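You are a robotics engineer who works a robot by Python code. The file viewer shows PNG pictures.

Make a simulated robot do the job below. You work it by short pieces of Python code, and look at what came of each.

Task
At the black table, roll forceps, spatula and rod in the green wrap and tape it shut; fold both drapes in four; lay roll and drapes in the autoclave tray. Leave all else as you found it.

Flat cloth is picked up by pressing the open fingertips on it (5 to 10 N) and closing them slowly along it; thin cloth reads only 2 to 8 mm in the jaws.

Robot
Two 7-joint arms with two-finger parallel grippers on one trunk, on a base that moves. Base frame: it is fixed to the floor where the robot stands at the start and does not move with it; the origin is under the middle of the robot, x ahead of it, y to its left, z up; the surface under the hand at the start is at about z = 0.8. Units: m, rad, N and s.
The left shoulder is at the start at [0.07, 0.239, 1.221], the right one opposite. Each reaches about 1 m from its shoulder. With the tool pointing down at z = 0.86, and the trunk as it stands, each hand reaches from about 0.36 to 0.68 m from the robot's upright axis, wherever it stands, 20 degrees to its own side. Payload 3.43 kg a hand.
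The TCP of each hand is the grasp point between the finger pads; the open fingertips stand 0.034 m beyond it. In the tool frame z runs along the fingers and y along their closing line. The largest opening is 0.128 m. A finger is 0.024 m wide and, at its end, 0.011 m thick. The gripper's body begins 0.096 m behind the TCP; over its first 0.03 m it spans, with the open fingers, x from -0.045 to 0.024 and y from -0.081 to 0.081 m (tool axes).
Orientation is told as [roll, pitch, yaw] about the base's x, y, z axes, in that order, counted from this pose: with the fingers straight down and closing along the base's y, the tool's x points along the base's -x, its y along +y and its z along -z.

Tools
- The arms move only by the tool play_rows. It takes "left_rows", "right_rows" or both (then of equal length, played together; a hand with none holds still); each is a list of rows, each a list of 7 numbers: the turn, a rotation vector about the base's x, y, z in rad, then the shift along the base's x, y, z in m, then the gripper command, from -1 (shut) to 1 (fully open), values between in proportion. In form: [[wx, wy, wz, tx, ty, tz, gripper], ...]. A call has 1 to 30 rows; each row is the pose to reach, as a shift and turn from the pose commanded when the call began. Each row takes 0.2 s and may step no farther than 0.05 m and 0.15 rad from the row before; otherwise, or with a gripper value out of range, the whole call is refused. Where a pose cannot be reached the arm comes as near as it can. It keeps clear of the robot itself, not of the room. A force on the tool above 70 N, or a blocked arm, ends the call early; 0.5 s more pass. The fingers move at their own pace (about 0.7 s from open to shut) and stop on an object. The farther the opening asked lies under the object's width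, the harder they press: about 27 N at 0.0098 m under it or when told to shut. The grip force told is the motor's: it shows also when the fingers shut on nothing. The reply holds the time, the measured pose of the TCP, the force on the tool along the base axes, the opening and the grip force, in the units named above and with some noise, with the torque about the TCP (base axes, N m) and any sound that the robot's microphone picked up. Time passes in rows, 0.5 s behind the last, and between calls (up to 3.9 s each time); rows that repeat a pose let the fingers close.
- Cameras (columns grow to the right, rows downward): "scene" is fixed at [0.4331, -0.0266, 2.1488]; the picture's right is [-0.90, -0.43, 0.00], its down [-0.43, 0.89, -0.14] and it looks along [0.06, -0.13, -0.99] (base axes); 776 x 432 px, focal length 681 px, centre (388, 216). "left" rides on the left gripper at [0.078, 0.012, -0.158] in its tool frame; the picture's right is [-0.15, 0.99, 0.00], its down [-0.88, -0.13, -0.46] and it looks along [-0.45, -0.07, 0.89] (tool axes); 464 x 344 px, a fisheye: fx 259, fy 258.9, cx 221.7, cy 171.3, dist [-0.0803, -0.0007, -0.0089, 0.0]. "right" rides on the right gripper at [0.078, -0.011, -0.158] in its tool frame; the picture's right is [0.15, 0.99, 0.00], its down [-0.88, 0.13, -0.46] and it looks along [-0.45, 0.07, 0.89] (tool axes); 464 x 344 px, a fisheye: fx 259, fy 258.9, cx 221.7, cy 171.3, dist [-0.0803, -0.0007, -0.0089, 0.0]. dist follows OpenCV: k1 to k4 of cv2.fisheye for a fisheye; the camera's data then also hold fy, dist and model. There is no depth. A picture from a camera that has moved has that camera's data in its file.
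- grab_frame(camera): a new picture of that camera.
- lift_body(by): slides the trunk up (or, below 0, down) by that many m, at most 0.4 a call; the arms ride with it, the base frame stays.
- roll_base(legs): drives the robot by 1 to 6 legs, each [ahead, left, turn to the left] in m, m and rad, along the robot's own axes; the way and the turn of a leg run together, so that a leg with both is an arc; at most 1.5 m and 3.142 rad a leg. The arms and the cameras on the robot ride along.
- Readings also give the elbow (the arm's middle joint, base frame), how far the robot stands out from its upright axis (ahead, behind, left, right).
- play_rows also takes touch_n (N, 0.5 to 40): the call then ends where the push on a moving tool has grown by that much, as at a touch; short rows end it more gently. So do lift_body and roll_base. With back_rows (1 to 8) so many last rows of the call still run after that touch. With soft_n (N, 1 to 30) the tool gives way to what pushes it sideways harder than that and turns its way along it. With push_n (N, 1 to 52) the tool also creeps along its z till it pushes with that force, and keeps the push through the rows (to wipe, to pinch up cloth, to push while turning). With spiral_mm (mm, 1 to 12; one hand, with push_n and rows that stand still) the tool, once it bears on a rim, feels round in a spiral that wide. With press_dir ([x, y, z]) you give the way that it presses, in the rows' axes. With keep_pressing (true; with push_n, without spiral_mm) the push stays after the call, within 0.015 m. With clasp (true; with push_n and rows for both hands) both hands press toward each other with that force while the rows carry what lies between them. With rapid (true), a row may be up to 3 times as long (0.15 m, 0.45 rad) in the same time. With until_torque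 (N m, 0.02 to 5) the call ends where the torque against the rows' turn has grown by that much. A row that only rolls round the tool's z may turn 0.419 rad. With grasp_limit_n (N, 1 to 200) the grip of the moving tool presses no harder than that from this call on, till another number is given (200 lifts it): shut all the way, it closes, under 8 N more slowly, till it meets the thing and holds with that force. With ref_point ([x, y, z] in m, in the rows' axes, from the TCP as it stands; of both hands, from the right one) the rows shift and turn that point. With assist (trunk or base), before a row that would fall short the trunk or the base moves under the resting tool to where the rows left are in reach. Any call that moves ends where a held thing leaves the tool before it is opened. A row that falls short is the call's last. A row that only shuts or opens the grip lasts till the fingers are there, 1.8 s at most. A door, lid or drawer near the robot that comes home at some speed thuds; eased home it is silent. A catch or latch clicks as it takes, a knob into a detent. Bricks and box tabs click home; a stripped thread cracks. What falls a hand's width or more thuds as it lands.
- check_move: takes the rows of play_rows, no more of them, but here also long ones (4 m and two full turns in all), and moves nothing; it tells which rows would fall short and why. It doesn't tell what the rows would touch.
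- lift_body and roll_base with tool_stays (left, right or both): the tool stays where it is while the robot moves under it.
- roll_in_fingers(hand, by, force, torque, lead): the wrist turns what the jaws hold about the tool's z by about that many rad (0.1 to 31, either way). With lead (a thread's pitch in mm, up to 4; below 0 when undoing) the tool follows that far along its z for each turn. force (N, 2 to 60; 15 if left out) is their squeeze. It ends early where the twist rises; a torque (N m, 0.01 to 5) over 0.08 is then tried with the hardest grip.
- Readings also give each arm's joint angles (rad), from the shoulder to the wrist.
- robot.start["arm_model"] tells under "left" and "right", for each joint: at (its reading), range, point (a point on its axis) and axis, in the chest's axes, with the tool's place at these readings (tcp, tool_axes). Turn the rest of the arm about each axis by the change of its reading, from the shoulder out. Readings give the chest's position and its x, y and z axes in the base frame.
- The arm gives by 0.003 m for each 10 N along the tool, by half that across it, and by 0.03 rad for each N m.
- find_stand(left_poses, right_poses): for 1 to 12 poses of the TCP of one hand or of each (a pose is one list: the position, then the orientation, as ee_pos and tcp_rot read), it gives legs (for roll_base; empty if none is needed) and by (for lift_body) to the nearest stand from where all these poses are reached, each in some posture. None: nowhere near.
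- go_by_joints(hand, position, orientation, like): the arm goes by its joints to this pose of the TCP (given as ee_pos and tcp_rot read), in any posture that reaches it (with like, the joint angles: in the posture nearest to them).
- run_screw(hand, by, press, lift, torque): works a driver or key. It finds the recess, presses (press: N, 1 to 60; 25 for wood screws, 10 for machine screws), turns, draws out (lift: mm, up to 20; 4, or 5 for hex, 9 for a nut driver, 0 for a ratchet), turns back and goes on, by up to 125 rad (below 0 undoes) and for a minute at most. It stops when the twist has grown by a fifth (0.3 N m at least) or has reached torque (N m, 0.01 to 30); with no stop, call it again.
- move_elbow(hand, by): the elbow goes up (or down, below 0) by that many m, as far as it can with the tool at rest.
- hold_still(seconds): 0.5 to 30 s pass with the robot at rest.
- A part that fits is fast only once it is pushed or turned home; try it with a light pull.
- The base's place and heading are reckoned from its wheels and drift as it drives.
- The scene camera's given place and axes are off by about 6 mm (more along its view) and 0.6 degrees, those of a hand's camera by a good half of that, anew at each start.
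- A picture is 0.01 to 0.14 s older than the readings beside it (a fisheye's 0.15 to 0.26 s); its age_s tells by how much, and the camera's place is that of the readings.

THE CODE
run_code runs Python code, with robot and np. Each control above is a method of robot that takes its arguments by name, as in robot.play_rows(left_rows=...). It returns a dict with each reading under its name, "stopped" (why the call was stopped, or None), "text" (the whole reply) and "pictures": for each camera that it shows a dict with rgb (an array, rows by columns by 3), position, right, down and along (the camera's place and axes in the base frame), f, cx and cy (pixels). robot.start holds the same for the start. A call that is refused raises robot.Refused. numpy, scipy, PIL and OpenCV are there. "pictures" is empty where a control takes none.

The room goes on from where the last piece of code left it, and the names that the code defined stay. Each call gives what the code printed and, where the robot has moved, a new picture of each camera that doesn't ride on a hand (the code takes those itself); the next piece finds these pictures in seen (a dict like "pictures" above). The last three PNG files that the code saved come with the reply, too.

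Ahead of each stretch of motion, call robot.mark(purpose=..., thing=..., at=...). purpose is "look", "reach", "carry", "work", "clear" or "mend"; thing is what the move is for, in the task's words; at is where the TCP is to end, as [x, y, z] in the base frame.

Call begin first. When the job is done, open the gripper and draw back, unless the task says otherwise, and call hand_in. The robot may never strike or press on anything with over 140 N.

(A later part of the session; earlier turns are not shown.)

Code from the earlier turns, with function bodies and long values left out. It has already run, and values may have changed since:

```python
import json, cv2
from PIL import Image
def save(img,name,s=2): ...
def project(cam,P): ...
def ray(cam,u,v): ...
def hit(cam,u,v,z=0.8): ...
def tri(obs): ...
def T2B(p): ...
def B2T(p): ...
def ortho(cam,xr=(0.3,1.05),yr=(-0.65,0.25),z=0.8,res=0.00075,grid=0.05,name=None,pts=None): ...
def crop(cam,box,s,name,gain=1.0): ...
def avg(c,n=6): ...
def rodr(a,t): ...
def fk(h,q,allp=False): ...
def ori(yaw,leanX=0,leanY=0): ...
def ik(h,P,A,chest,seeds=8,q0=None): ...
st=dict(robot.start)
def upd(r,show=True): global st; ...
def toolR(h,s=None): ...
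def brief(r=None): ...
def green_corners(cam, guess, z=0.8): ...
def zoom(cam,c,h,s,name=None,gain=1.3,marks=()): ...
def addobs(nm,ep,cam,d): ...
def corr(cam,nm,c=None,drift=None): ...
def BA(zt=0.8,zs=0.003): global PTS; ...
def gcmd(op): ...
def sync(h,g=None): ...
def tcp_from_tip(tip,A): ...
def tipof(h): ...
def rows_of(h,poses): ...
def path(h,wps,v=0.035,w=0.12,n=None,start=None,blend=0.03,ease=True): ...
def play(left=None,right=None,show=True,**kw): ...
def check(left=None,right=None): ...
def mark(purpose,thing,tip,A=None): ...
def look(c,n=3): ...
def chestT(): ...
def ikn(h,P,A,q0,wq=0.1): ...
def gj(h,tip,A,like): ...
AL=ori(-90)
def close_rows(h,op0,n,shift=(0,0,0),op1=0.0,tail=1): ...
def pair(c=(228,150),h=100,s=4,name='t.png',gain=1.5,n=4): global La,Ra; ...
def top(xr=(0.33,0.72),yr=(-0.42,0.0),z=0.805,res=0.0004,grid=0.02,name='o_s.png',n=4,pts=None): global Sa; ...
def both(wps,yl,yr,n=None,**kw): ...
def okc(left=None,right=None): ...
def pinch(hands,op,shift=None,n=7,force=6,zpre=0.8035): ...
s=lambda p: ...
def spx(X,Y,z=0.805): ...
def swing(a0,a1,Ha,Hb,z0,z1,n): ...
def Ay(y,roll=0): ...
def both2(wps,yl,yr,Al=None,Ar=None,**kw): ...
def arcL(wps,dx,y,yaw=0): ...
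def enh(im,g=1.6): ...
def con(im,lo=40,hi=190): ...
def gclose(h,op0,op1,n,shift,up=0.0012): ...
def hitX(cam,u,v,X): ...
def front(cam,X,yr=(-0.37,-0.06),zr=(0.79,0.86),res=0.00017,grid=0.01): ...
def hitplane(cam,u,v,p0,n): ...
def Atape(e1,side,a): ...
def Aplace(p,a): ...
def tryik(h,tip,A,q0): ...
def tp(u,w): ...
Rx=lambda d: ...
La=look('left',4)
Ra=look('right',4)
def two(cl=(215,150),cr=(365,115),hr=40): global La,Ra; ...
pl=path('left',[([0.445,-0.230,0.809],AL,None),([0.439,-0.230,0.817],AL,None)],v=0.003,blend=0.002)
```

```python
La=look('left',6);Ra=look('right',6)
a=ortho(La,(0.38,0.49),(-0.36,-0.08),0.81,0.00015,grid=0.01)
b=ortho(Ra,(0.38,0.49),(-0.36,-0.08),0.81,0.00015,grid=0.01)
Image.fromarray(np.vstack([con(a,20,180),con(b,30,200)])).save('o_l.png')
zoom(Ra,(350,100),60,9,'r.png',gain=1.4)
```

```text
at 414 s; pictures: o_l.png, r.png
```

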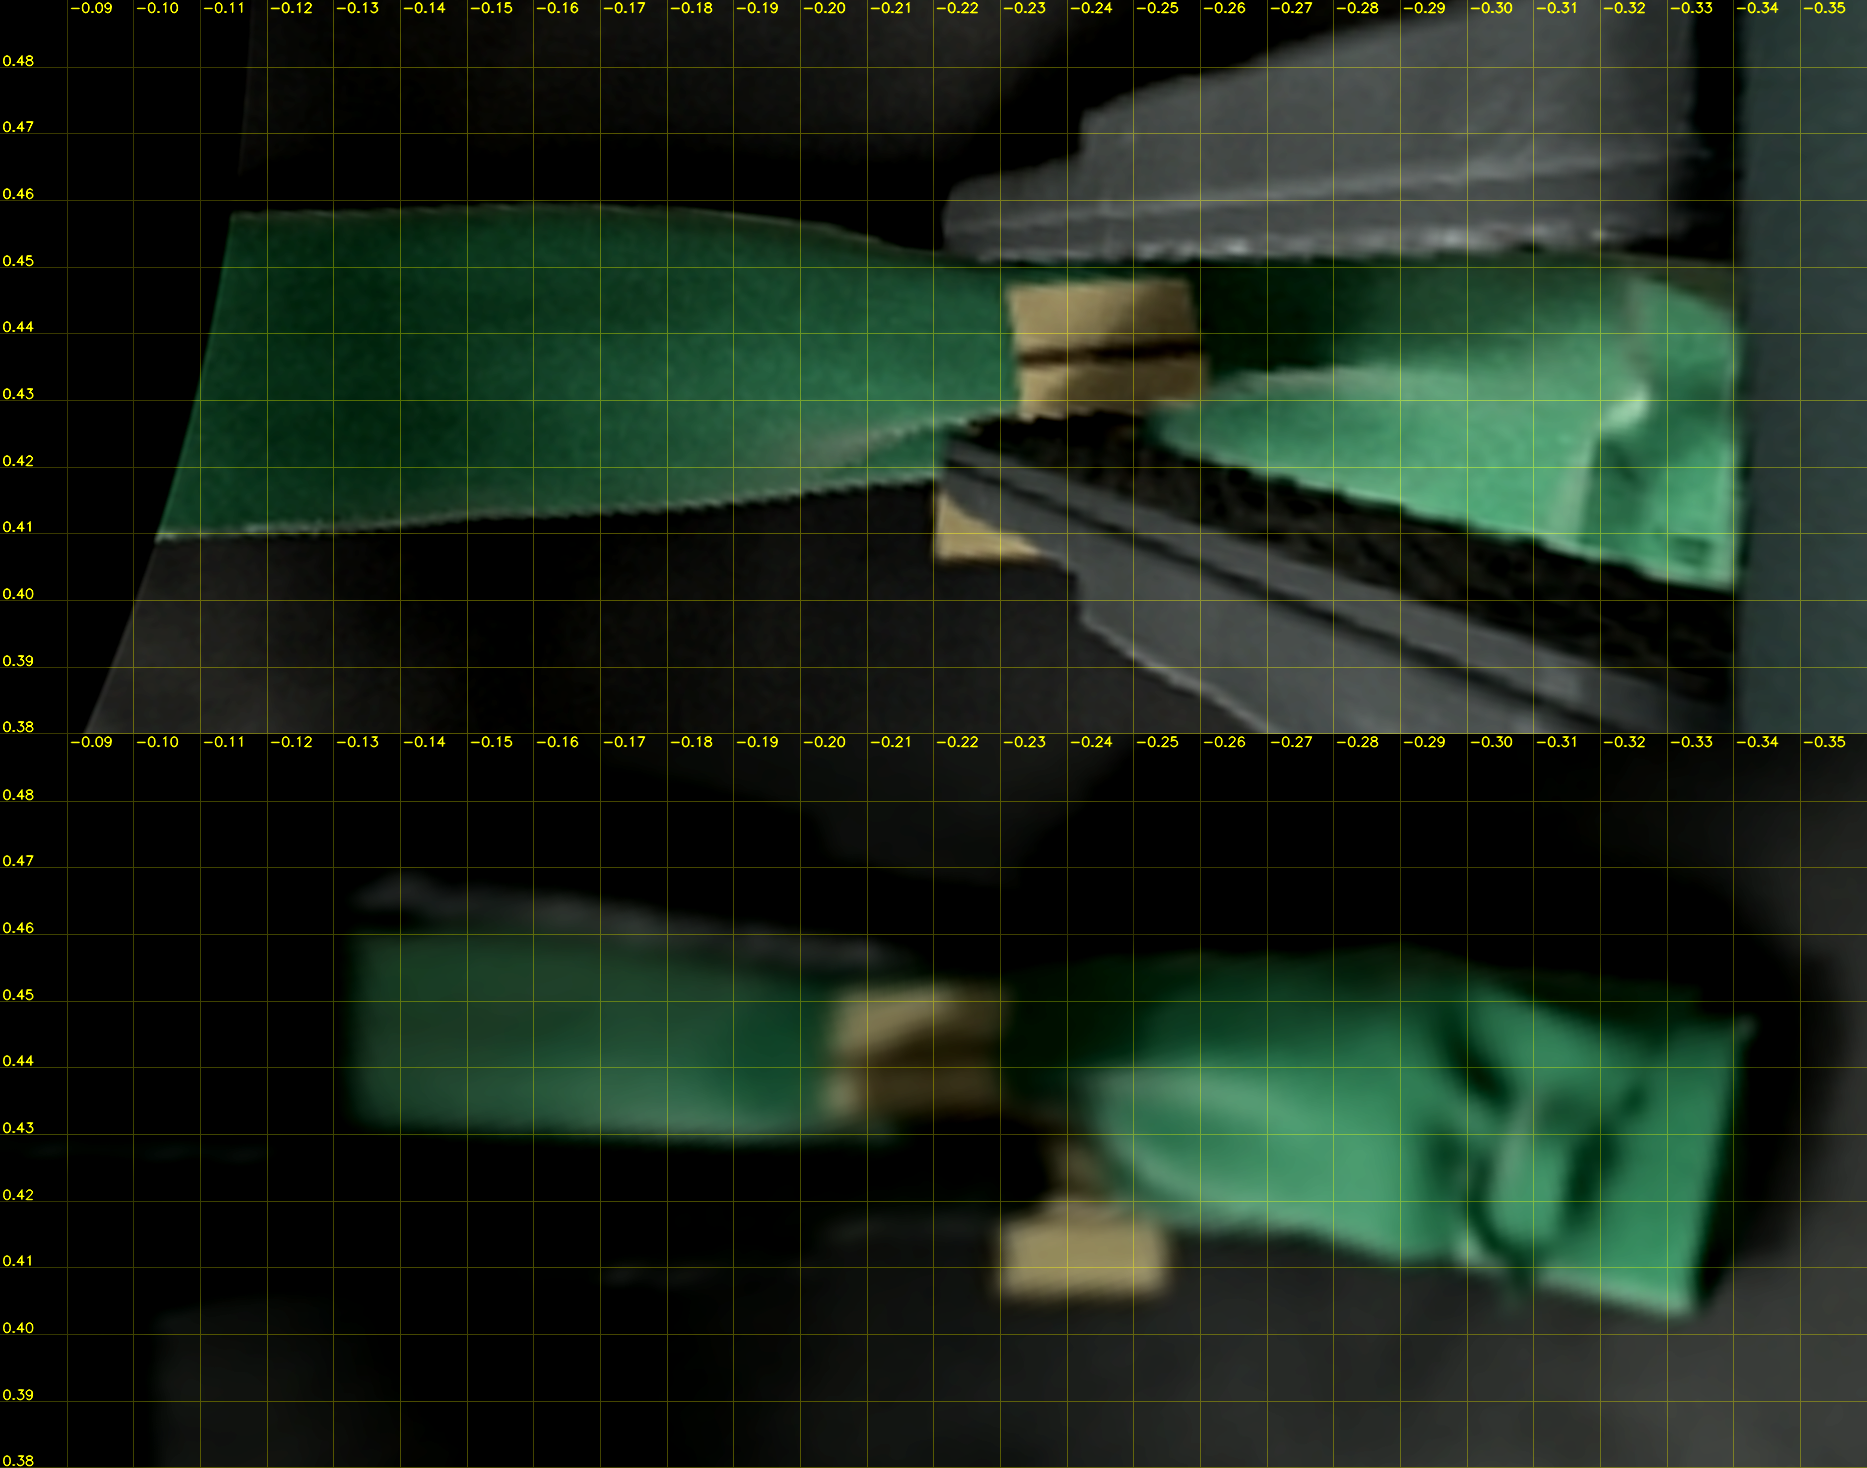

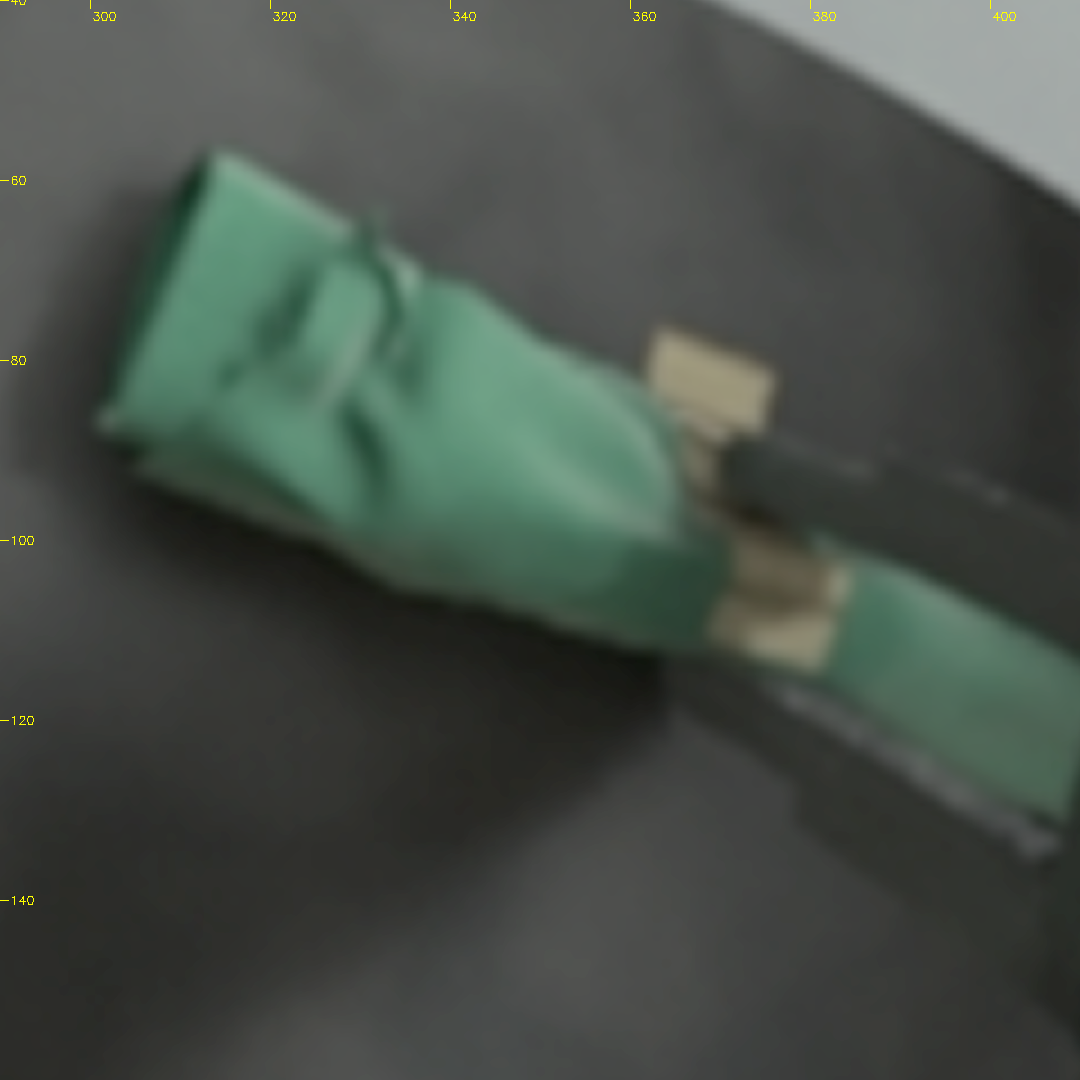

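```python
brief()
mark('mend','tape',[0.434,-0.230,0.816],AL)
pl=gclose('left',0.024,0.0,6,(-0.006,0,0),up=-0.001)
pl+=[pl[-1]]*2
play(left=pl,grasp_limit_n=7)
two()
```

```text
L T [ 0.4396 -0.23    0.8509] z [ 0. -0. -1.] x [ 0.01  1.   -0.  ] F [ 0.3 -0.2 -0.2] op 0.0243 g 0.3 q [ 1.5   0.2  -1.87  1.86  1.4  -1.29  0.11] elb [0.44 0.1  1.19]
R T [ 0.4999 -0.4306  0.9642] z [ 0.  0. -1.] x [-1. -0. -0.] F [-0.4  0.7 -0.1] op 0.022 g 0.1 q [ 1.76  0.79 -1.9   1.99  1.61 -1.34  1.18] elb [ 0.34 -0.72  1.28]
t 409.9 chest [-0.049 -0.204  1.228]
L T [ 0.4342 -0.2301  0.8508] z [ 0. -0. -1.] x [ 0.01  1.   -0.  ] F [1.4 0.2 2.9] op 0.016 g 4.2 q [ 1.49  0.2  -1.87  1.87  1.39 -1.29  0.13] elb [0.44 0.09 1.19]
R T [ 0.5    -0.4307  0.9641] z [ 0.  0. -1.] x [-1. -0. -0.] F [-0.1  0.8 -0.3] op 0.022 g 0.1 q [ 1.76  0.79 -1.9   1.99  1.61 -1.34  1.18] elb [ 0.34 -0.72  1.28]
t 416.5 chest [-0.049 -0.204  1.228]
at 417 s; pictures: scene, t.png
```

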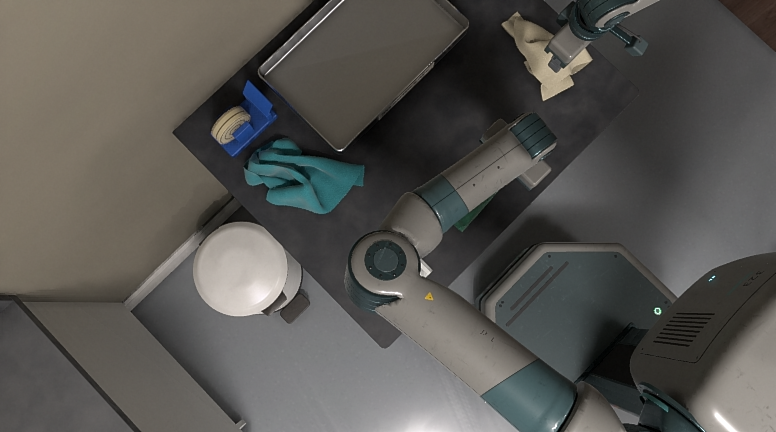

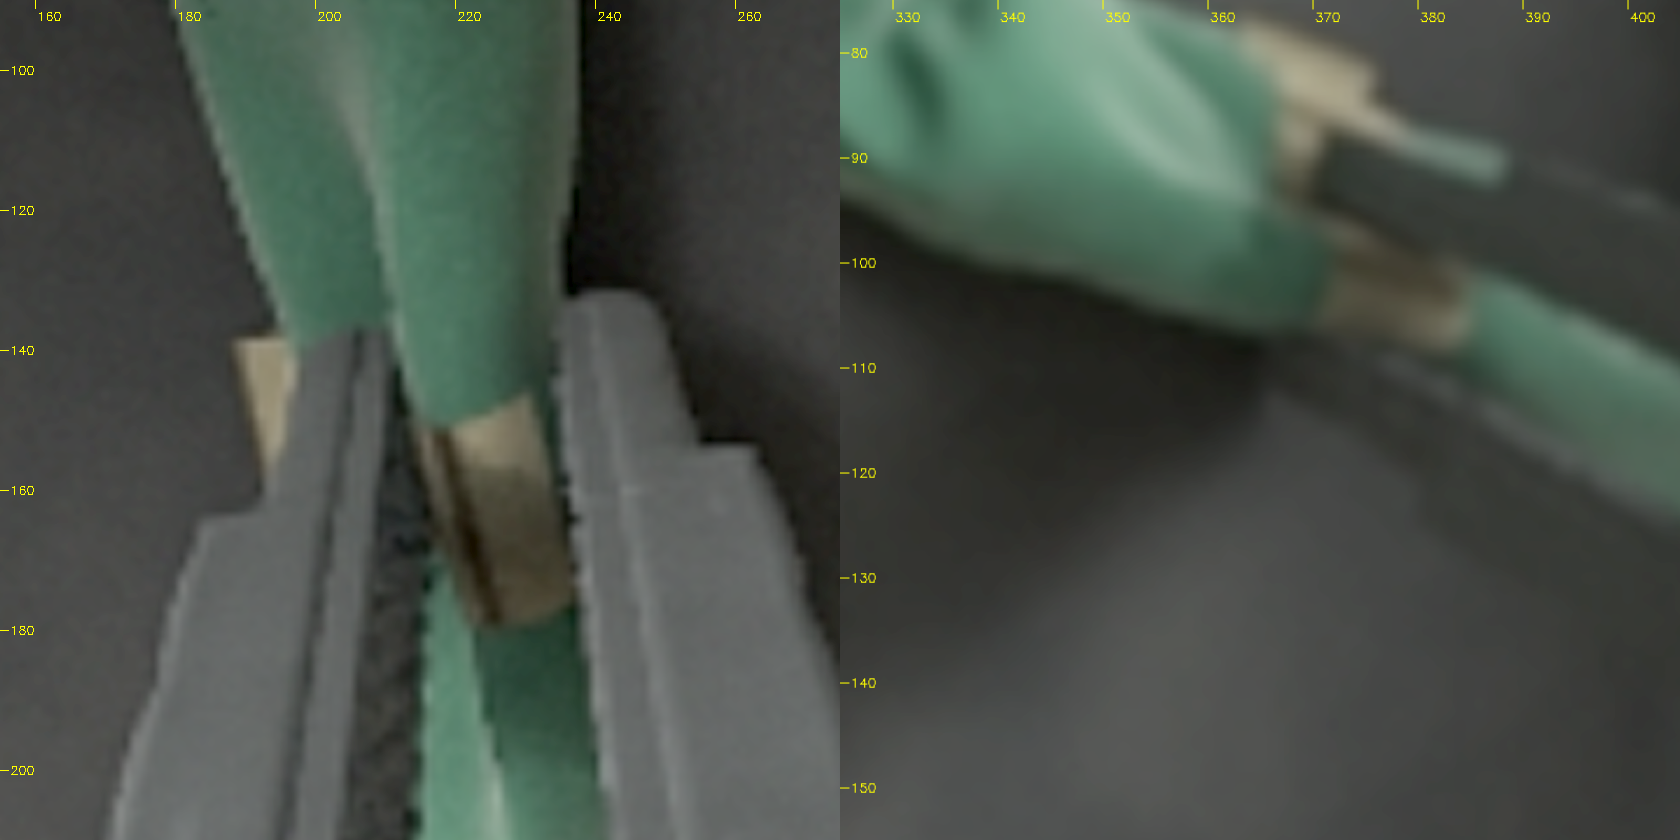

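```python
r=robot.hold_still(seconds=0.8);upd(r,False);brief(r);print(st.get('left_mean force'))
two()
```

```text
L T [ 0.4341 -0.2301  0.8508] z [ 0. -0. -1.] x [ 0.01  1.   -0.  ] F [1.8 0.2 3.1] op 0.016 g 3.7 q [ 1.49  0.2  -1.87  1.87  1.39 -1.3   0.13] elb [0.44 0.09 1.19]
R T [ 0.5    -0.4307  0.9641] z [ 0.  0. -1.] x [-1. -0. -0.] F [-0.4  0.4 -0.1] op 0.022 g 0.2 q [ 1.76  0.79 -1.9   1.99  1.61 -1.34  1.18] elb [ 0.34 -0.72  1.28]
t 417.3 chest [-0.049 -0.204  1.228]
[1.76, -0.37, 2.66]
at 418 s; pictures: scene, t.png
```

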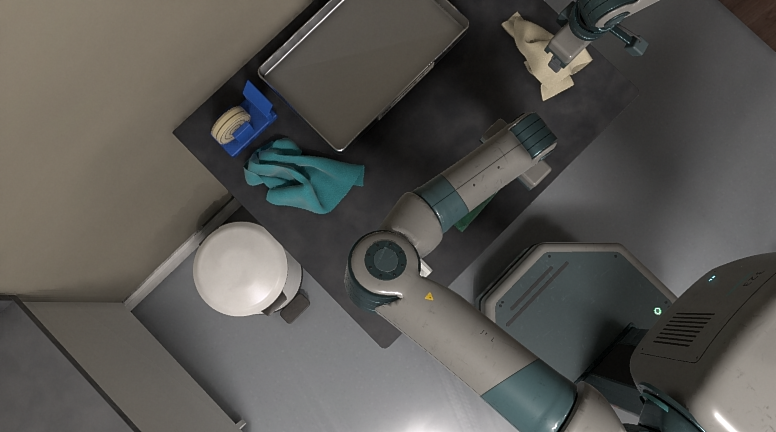

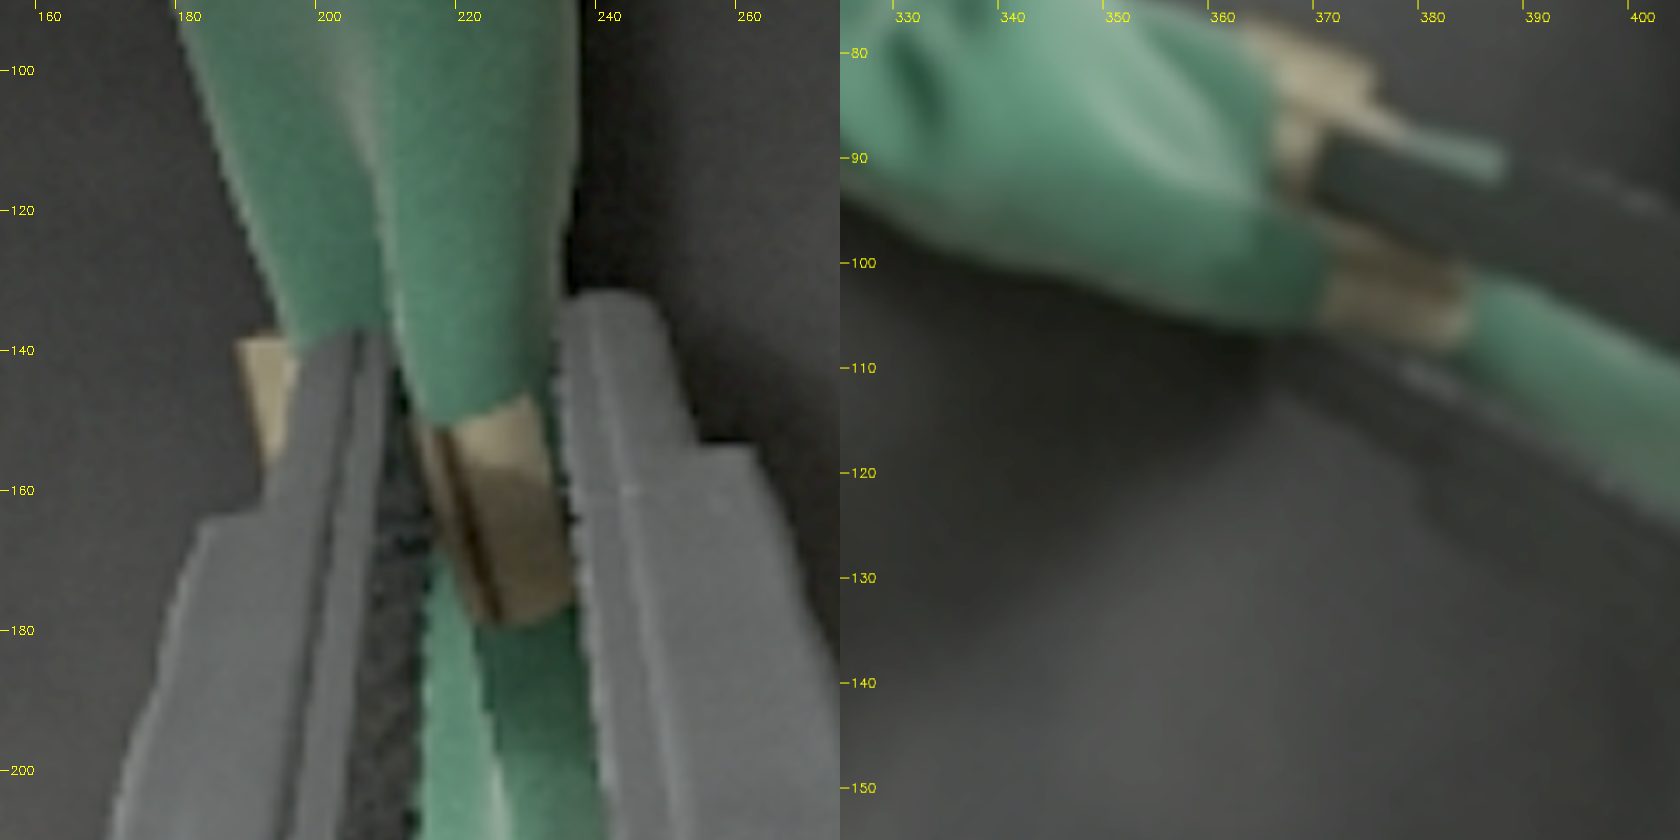

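```python
mark('mend','tape',[0.43,-0.230,0.832],AL)
pl=path('left',[([0.433,-0.230,0.821],AL,None),([0.429,-0.230,0.831],AL,None)],v=0.003,blend=0.002)
r=play(left=pl,touch_n=9)
two()
```

```text
L T [ 0.4289 -0.2301  0.8645] z [ 0.  0. -1.] x [-0.  1.  0.] F [-0.5 -0.8 -0.5] op 0.0061 g 21.0 q [ 1.51  0.2  -1.86  1.9   1.41 -1.31  0.15] elb [0.44 0.1  1.19]
R T [ 0.4999 -0.4309  0.9642] z [ 0.  0. -1.] x [-1. -0. -0.] F [-0.4  0.9 -0.2] op 0.022 g 0.2 q [ 1.76  0.79 -1.9   1.99  1.61 -1.34  1.18] elb [ 0.34 -0.72  1.28]
t 420.1 chest [-0.049 -0.204  1.228]
at 421 s; pictures: scene, t.png
```

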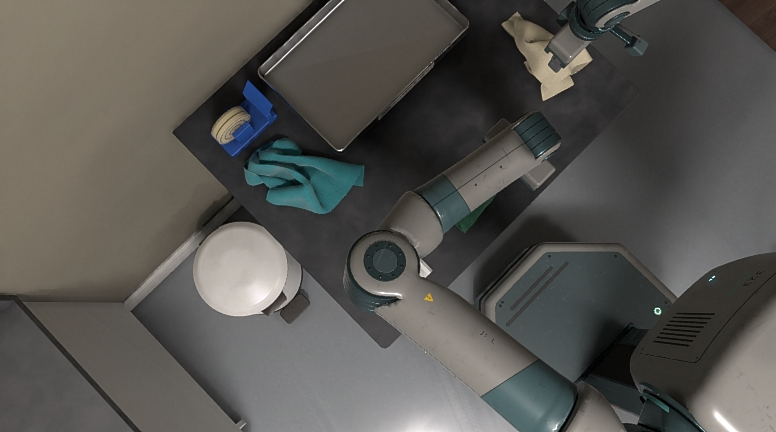

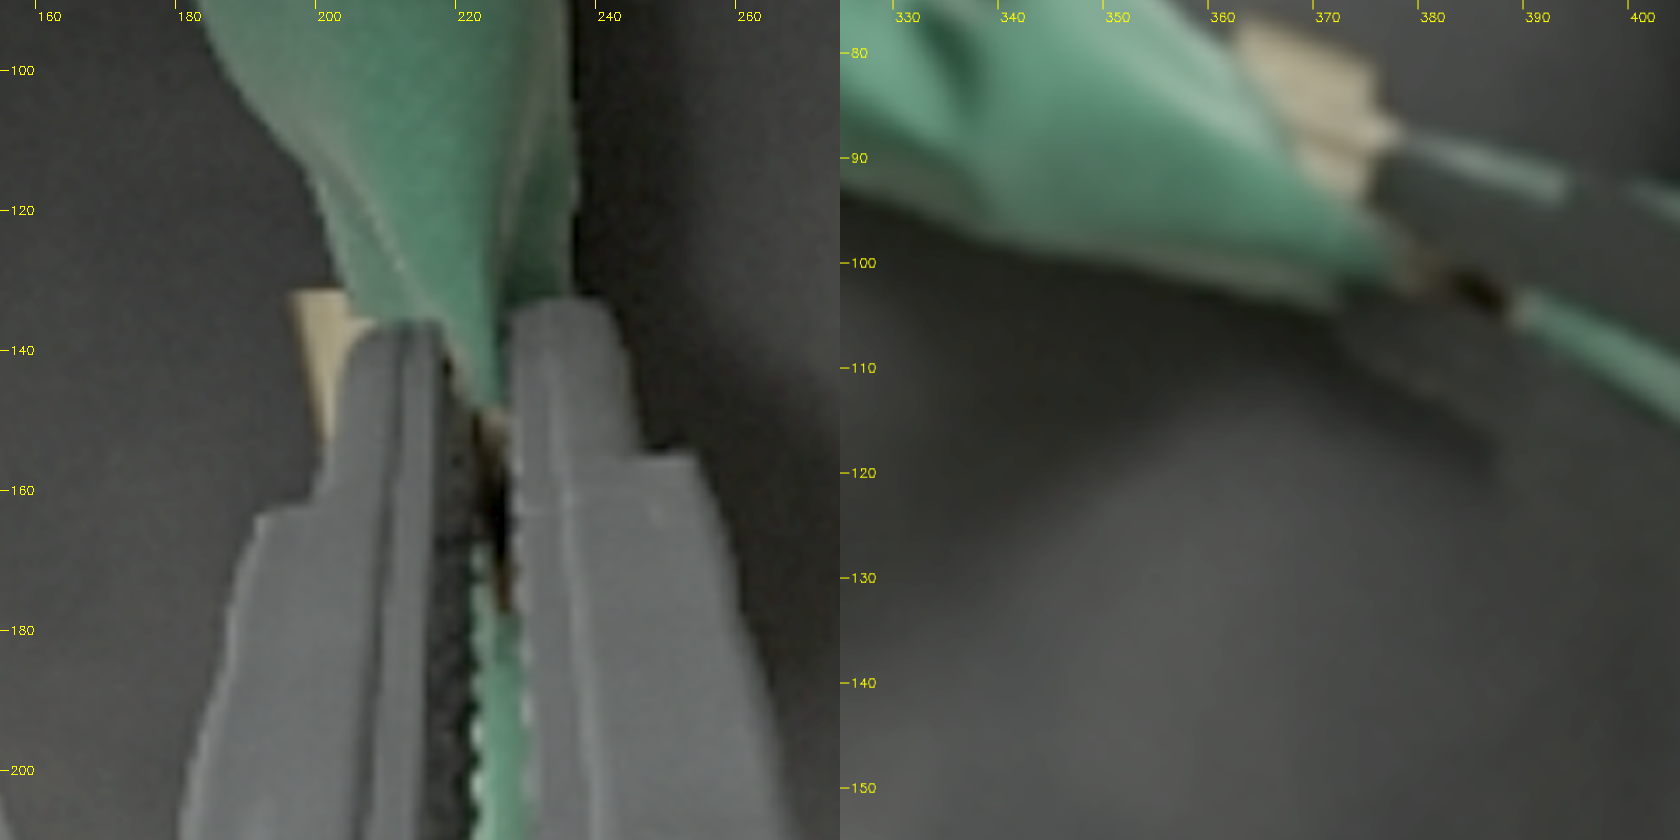

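```python
pl=path('left',[([0.424,-0.230,0.838],AL,None),([0.418,-0.230,0.848],AL,None)],v=0.003,blend=0.002)
r=play(left=pl,touch_n=10)
two(cr=(360,90),hr=50)
```

```text
L T [ 0.4183 -0.23    0.8817] z [ 0.  0. -1.] x [-0.  1.  0.] F [ 0.1 -0.3 -1.3] op 0.0057 g 7.3 q [ 1.53  0.2  -1.84  1.94  1.43 -1.33  0.18] elb [0.44 0.1  1.2 ]
R T [ 0.5    -0.4308  0.9641] z [ 0.  0. -1.] x [-1. -0. -0.] F [-0.1  0.7  0. ] op 0.022 g 0.1 q [ 1.76  0.79 -1.9   1.99  1.61 -1.34  1.18] elb [ 0.34 -0.72  1.28]
t 422.6 chest [-0.049 -0.204  1.228]
at 423 s; pictures: scene, t.png
```

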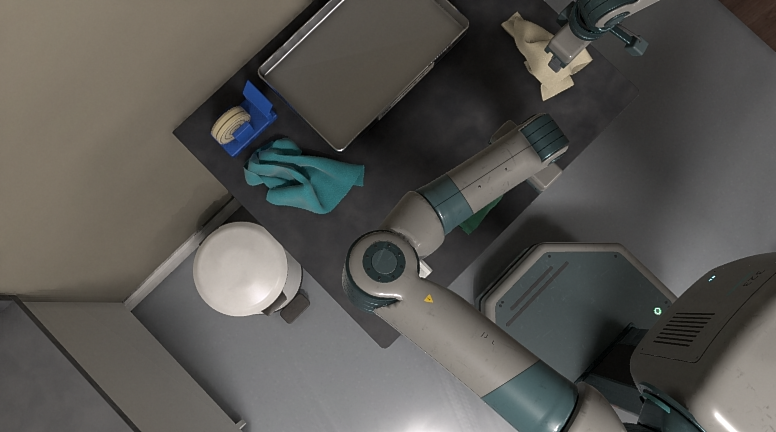

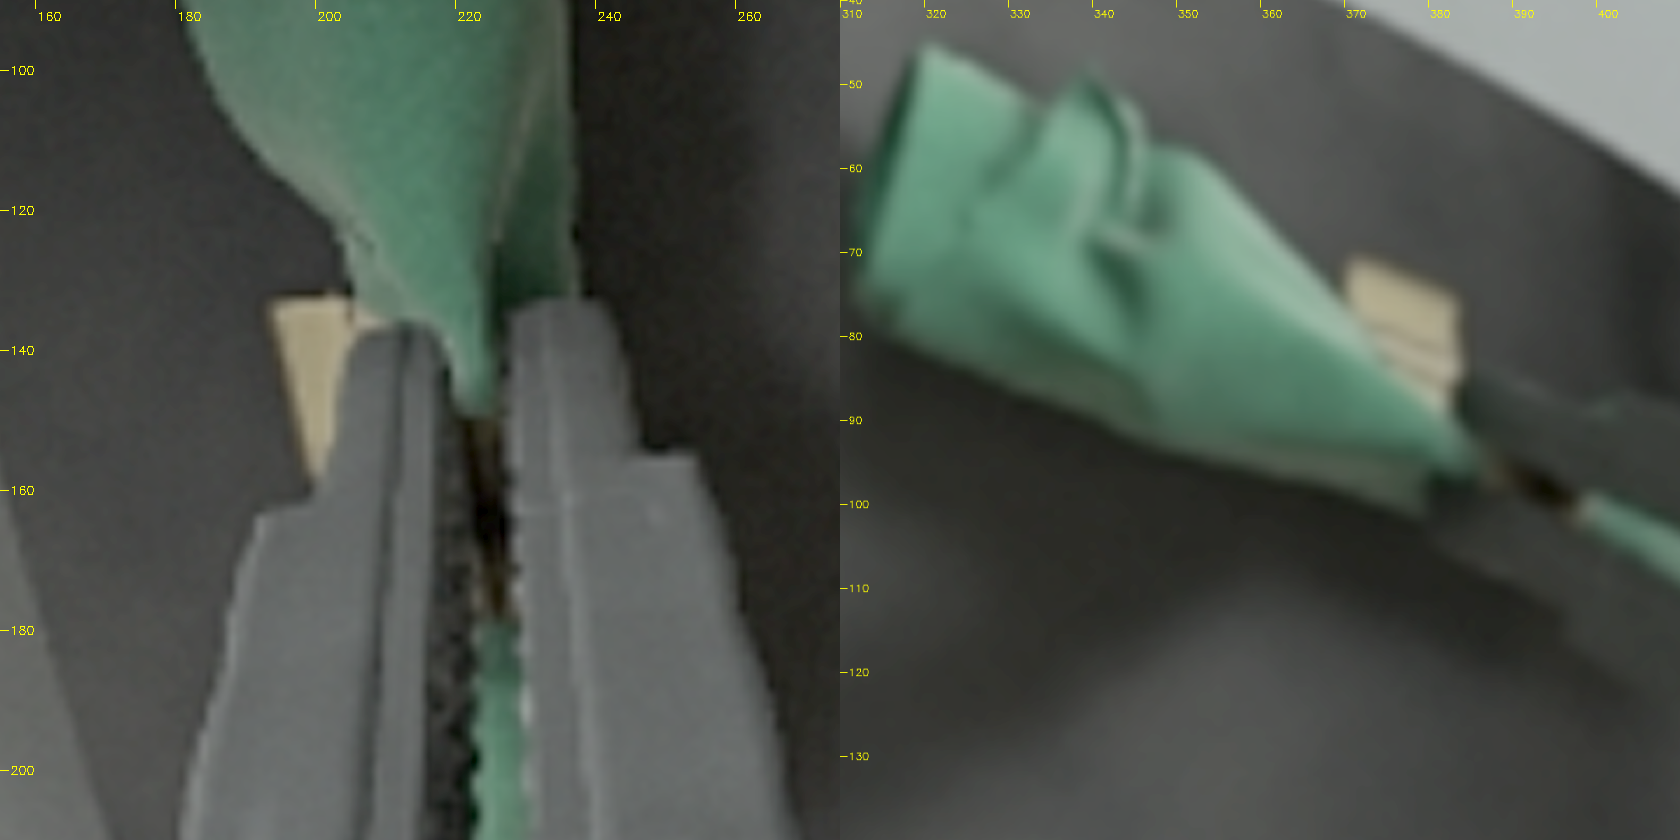

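```python
La=look('left',6);Ra=look('right',6);Sa=look('scene',8)
Image.fromarray(np.hstack([zoom(La,(222,130),135,3,gain=1.6),cv2.resize(zoom(Ra,(380,95),80,6,gain=1.5),(810,810))])).save('t.png')
zoom(Sa,(495,195),60,8,'c1.png',gain=1.7)
print(st['left_wrist_torque'])
```

```text
[0.05, -0.02, 0.0]
at 423 s; pictures: t.png, c1.png
```

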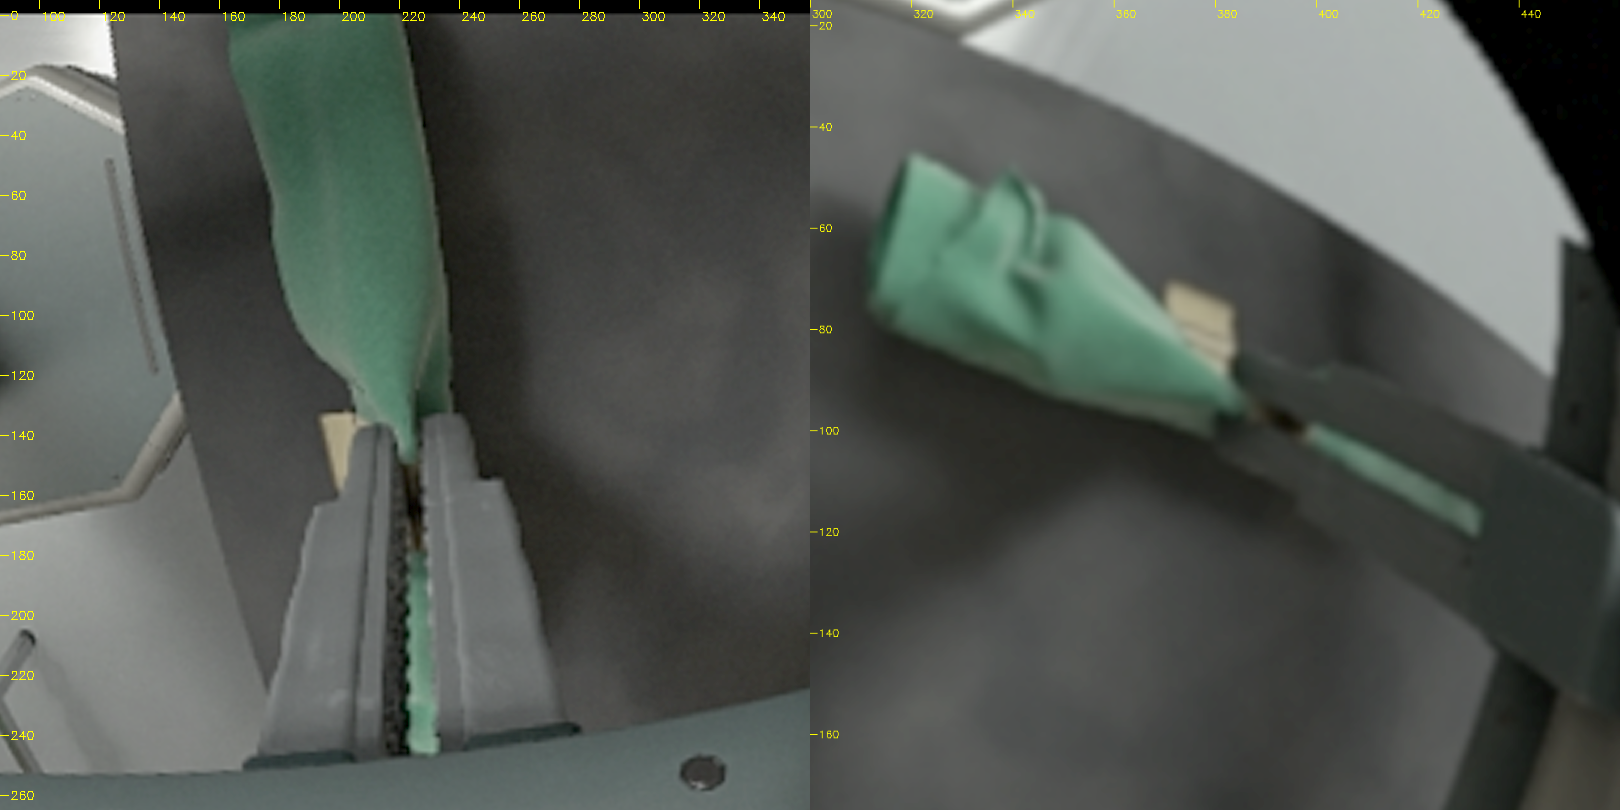

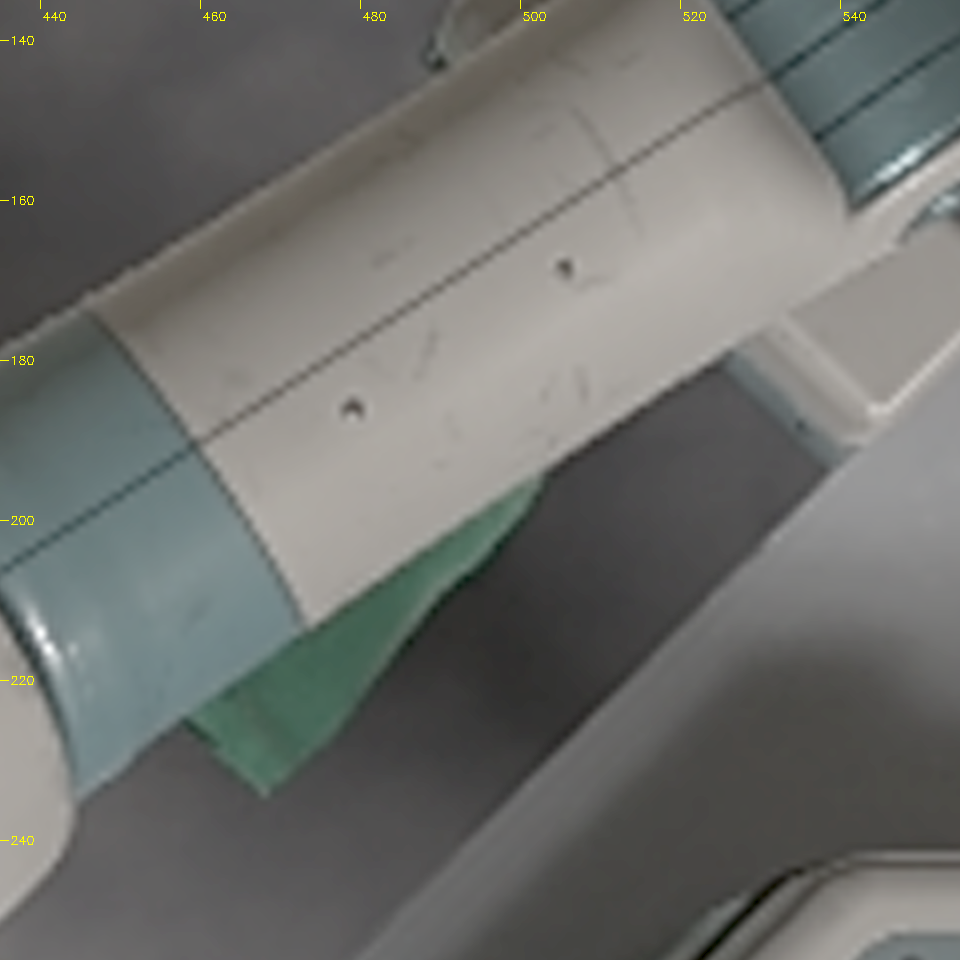

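```python
for nm,o in (('end +Y',[(La,193.5,133.3),(Ra,383.5,75.5)]),('joint56',[(La,205.3,132.7),(Ra,384,82.5)])):
    p,e=tri(o);print(nm,B2T(p).round(4),e)
def hitY(cam,u,v,Y):
    d=B2T(ray(cam,u,v));p=B2T(np.asarray(cam['position']));return p+d*(Y-p[1])/d[1]
print('right end (Y=-0.338):',[hitY(Ra,u,v,-0.338).round(3) for u,v in ((320,45.5),(311,74),(314,60))])
print('left end (Y=-0.086):',[hitY(Sa,u,v,-0.086).round(3) for u,v in ((468,234.5),)],[B2T(hit(Sa,468,234.5,z)).round(3) for z in (0.81,0.83,0.85)])
```

```text
end +Y [ 0.3918 -0.2238  0.8184] [array([ 1.3, -0.2]), array([ 0.2, -0.7])]
joint56 [ 0.4023 -0.2236  0.8226] [array([ 0.9, -0.1]), array([ 0.1, -0.5])]
right end (Y=-0.338): [array([ 0.388, -0.338,  0.835]), array([ 0.427, -0.338,  0.823]), array([ 0.408, -0.338,  0.824])]
left end (Y=-0.086): [array([ 0.388, -0.086,  0.862])] [array([ 0.387, -0.094,  0.81 ]), array([ 0.387, -0.091,  0.83 ]), array([ 0.388, -0.088,  0.85 ])]
at 423 s; pictures: none, as the robot has not moved
```

```python
A50=ori(0,-50)
Cc=np.array([0.0077,0,0.0092])
pl=path('left',[([0.43,-0.23,0.875],AL,None),([0.52,-0.23,0.91],AL,None)],v=0.012,n=14)
pr=path('right',[([0.46,-0.37,0.915],ori(0,-30),gcmd(0.004)),([0.44,-0.27,0.90],A50,None),(np.array([0.468,-0.236,0.905])-Cc,A50,None)],v=0.022,n=16)
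pl+=[pl[-1]]*2
pw=path('right',[(np.array([0.499,-0.236,0.893])-Cc,None,None),(np.array([0.5,-0.236,0.87])-Cc,None,None),(np.array([0.522,-0.236,0.868])-Cc,None,None)],start=s(pr),n=6)
if okc(pl+[pl[-1]]*6,pr+pw):
    mark('mend','tape',np.array([0.468,-0.236,0.905])-Cc,A50)
    play(left=pl,right=pr)
    pair((226,130),110,4)
```

```text
check: right hand would fall short: row 9, 10, 11 (row 9: joint 4 at its end (1 is at the shoulder); short by 0.01 m and 0.035 rad; the last pose is in reach with the trunk moved by 0.1 m; with assist the robot looks for a place from which the rows are in reach)
at 423 s; pictures: scene
```

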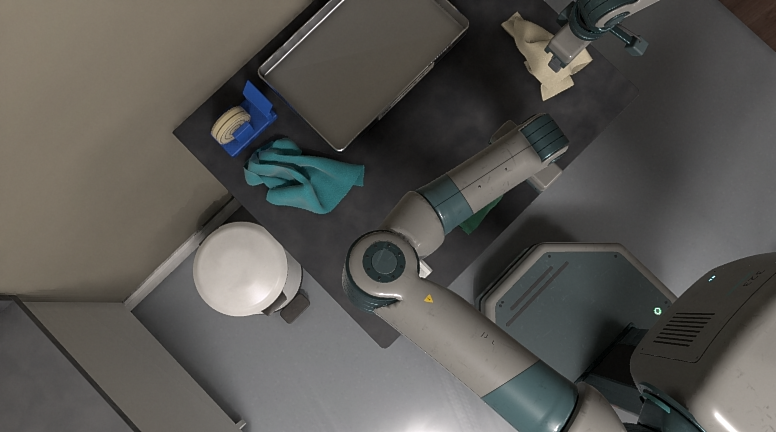

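```python
pl=path('left',[([0.435,-0.23,0.872],AL,None),([0.56,-0.23,0.90],AL,None)],v=0.012,n=16)
pr=path('right',[([0.485,-0.38,0.915],ori(0,-22),gcmd(0.004)),([0.48,-0.29,0.89],ori(0,-44),None),(np.array([0.508,-0.236,0.893])-Cc,A50,None)],v=0.022,n=17)
pl+=[pl[-1]]
pw=path('right',[(np.array([0.539,-0.236,0.883])-Cc,None,None),(np.array([0.54,-0.236,0.86])-Cc,None,None),(np.array([0.562,-0.236,0.858])-Cc,None,None)],start=s(pr),n=6)
if okc(pl+[pl[-1]]*6,pr+pw):
    mark('mend','tape',np.array([0.508,-0.236,0.893])-Cc,A50)
    play(left=pl,right=pr)
    pair((226,130),110,4)
```

```text
check: every row is in reach
L T [ 0.5601 -0.229   0.9334] z [ 0.  0. -1.] x [-0.  1.  0.] F [-0.6  0.1 -1.1] op 0.0057 g 7.7 q [ 1.59  0.18 -1.76  1.51  1.6  -1.39 -0.25] elb [0.44 0.08 1.23]
R T [ 0.4739 -0.236   0.9065] z [ 0.77 -0.   -0.64] x [-0.64 -0.   -0.77] F [-0.9 -0.3 -1. ] op 0.0042 g 0.0 q [ 1.45  0.26 -2.03  2.31  0.41 -1.8   2.15] elb [ 0.43 -0.52  1.16]
t 426.8 chest [-0.048 -0.203  1.228]
at 427 s; pictures: scene, t.png
```

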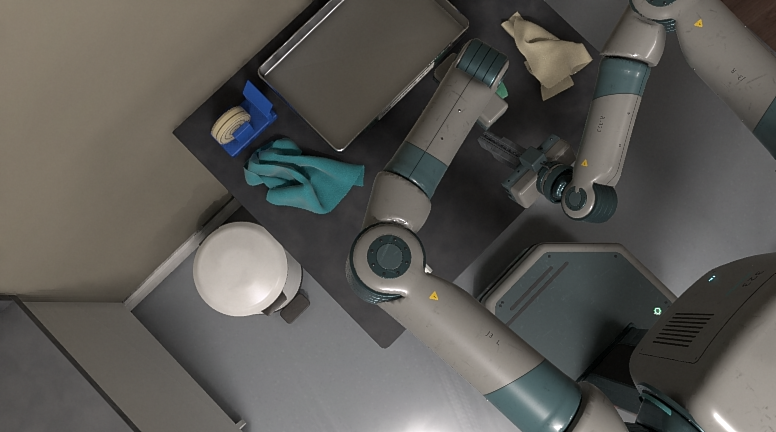

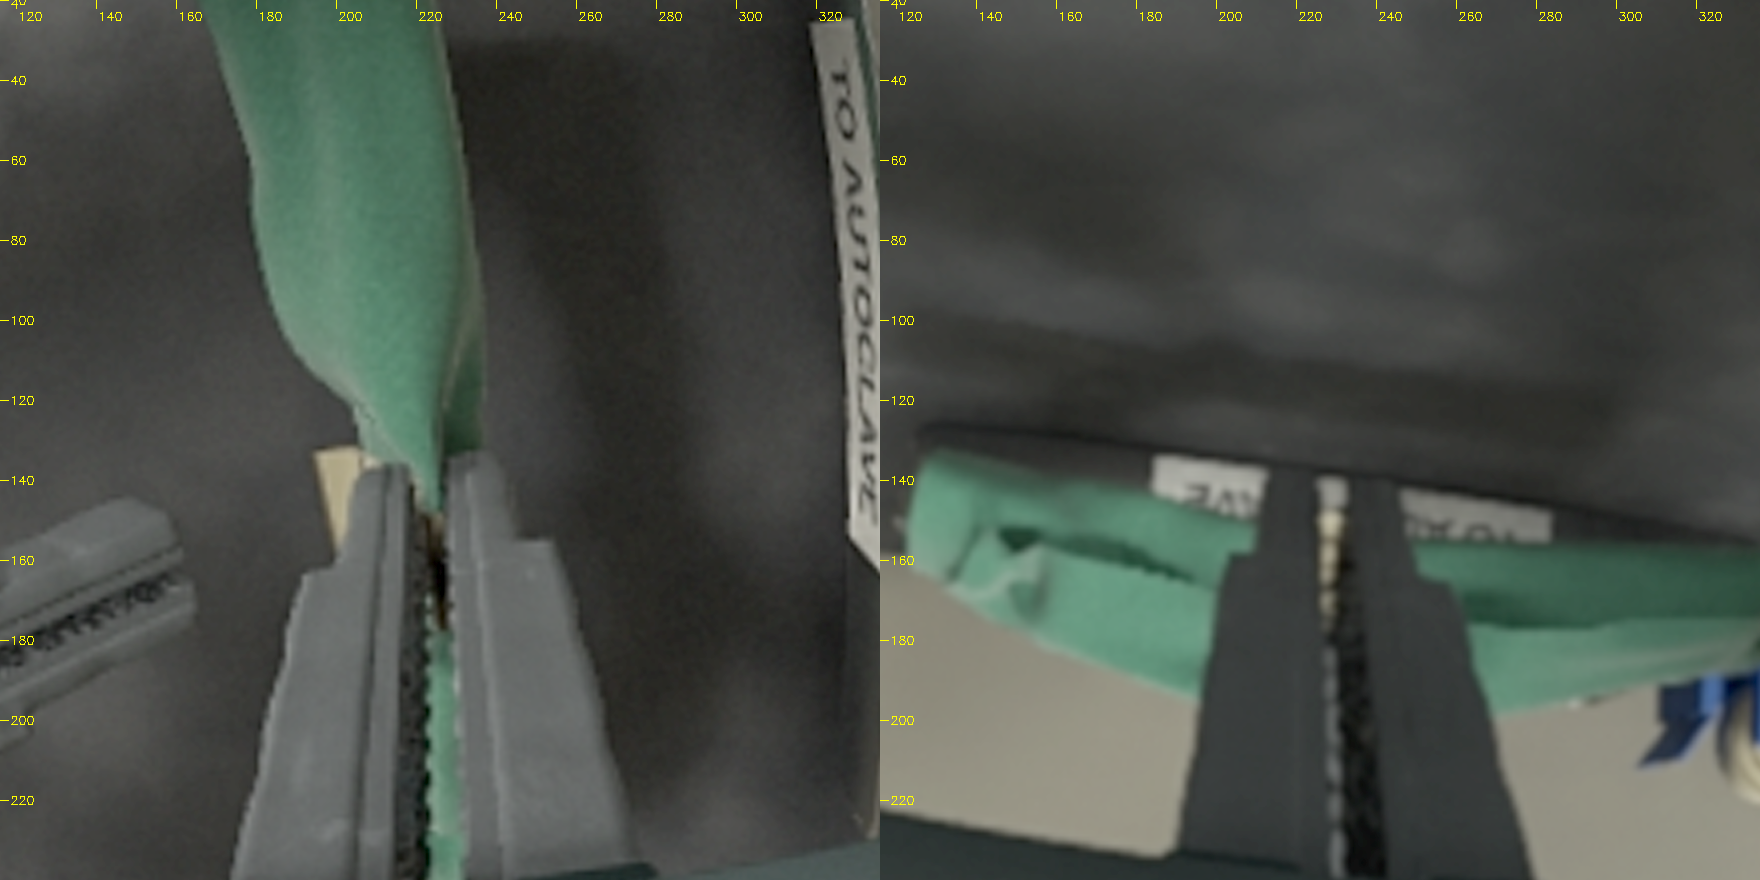

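```python
print('tail',hitX(Ra,228.5,147.5,0.535).round(4),hitY(La,194.5,133,-0.2235).round(4),hitY(La,205.5,132,-0.2235).round(4))
print('bottom',hitX(Ra,208,148.8,0.553).round(4),hitX(Ra,252,154,0.553).round(4))
print('flap edge',hitX(Ra,196,166,0.548).round(4),hitX(Ra,266,177,0.548).round(4))
Image.fromarray(front(Ra,0.548,zr=(0.84,0.92))).save('o_l.png')
```

```text
tail [ 0.535  -0.2328  0.8691] [ 0.5328 -0.2235  0.8676] [ 0.5429 -0.2235  0.8694]
bottom [ 0.553  -0.2519  0.8675] [ 0.553  -0.2062  0.8663]
flap edge [ 0.548  -0.2613  0.8883] [ 0.548  -0.1906  0.8898]
at 427 s; pictures: o_l.png
```

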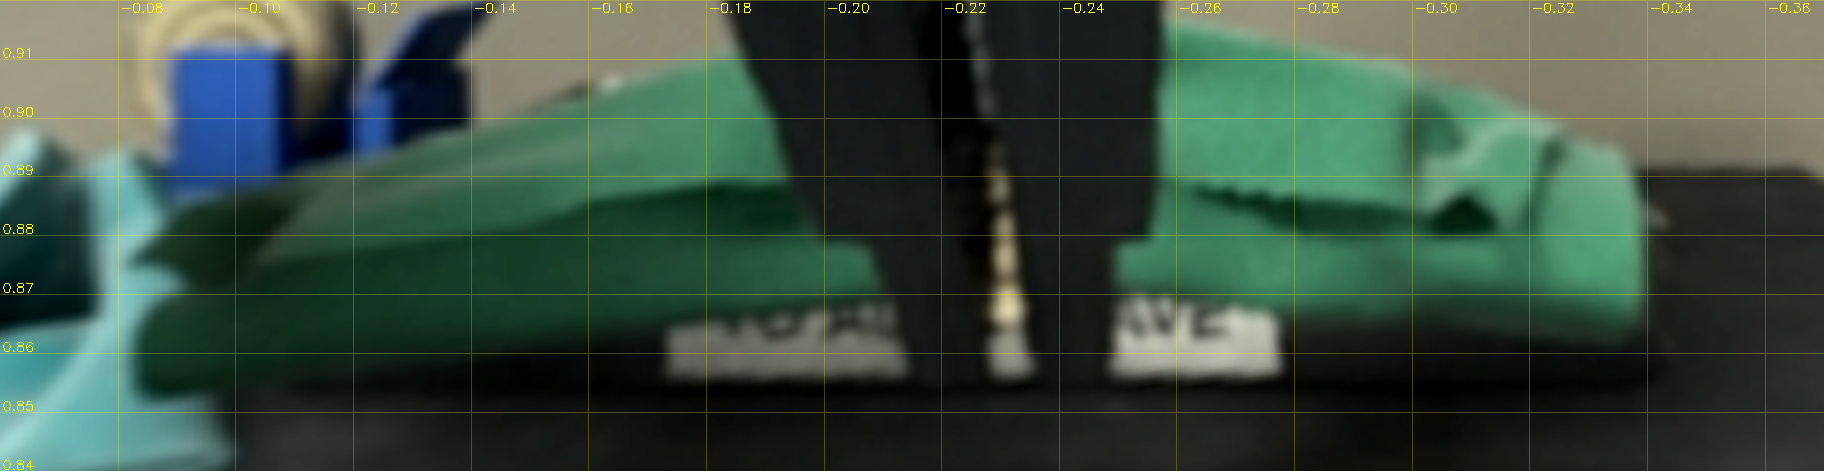

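```python
def Cp(x,z,l,y=-0.236): 
    return (np.array([x,y,z])-0.012*np.array([np.cos(np.radians(l)),0,np.sin(np.radians(-l))]),ori(0,l),gcmd(0.003))
pr=path('right',[Cp(0.535,0.884,-52),Cp(0.538,0.876,-54),Cp(0.539,0.8665,-57),Cp(0.546,0.8635,-60),Cp(0.558,0.8635,-62),Cp(0.564,0.868,-62)],v=0.0045,blend=0.003)
if okc(None,pr):
    mark('mend','tape',Cp(0.564,0.868,-62)[0],ori(0,-62))
    play(right=pr)
    pair((226,150),60,7)
```

```text
check: every row is in reach
L T [ 0.5602 -0.2303  0.9354] z [ 0.01 -0.   -1.  ] x [-0.  1. -0.] F [ 1.1 -0.4  3.4] op 0.0057 g 7.6 q [ 1.6   0.18 -1.76  1.51  1.6  -1.39 -0.24] elb [0.44 0.08 1.23]
R T [ 0.5274 -0.2369  0.8724] z [ 0.88 -0.   -0.47] x [-0.47 -0.   -0.88] F [-2.4  0.1 -6.1] op 0.003 g 0.0 q [ 1.4   0.24 -2.17  2.13  0.14 -1.76  2.18] elb [ 0.43 -0.51  1.14]
t 431.7 chest [-0.048 -0.203  1.229]
at 433 s; pictures: scene, t.png
```

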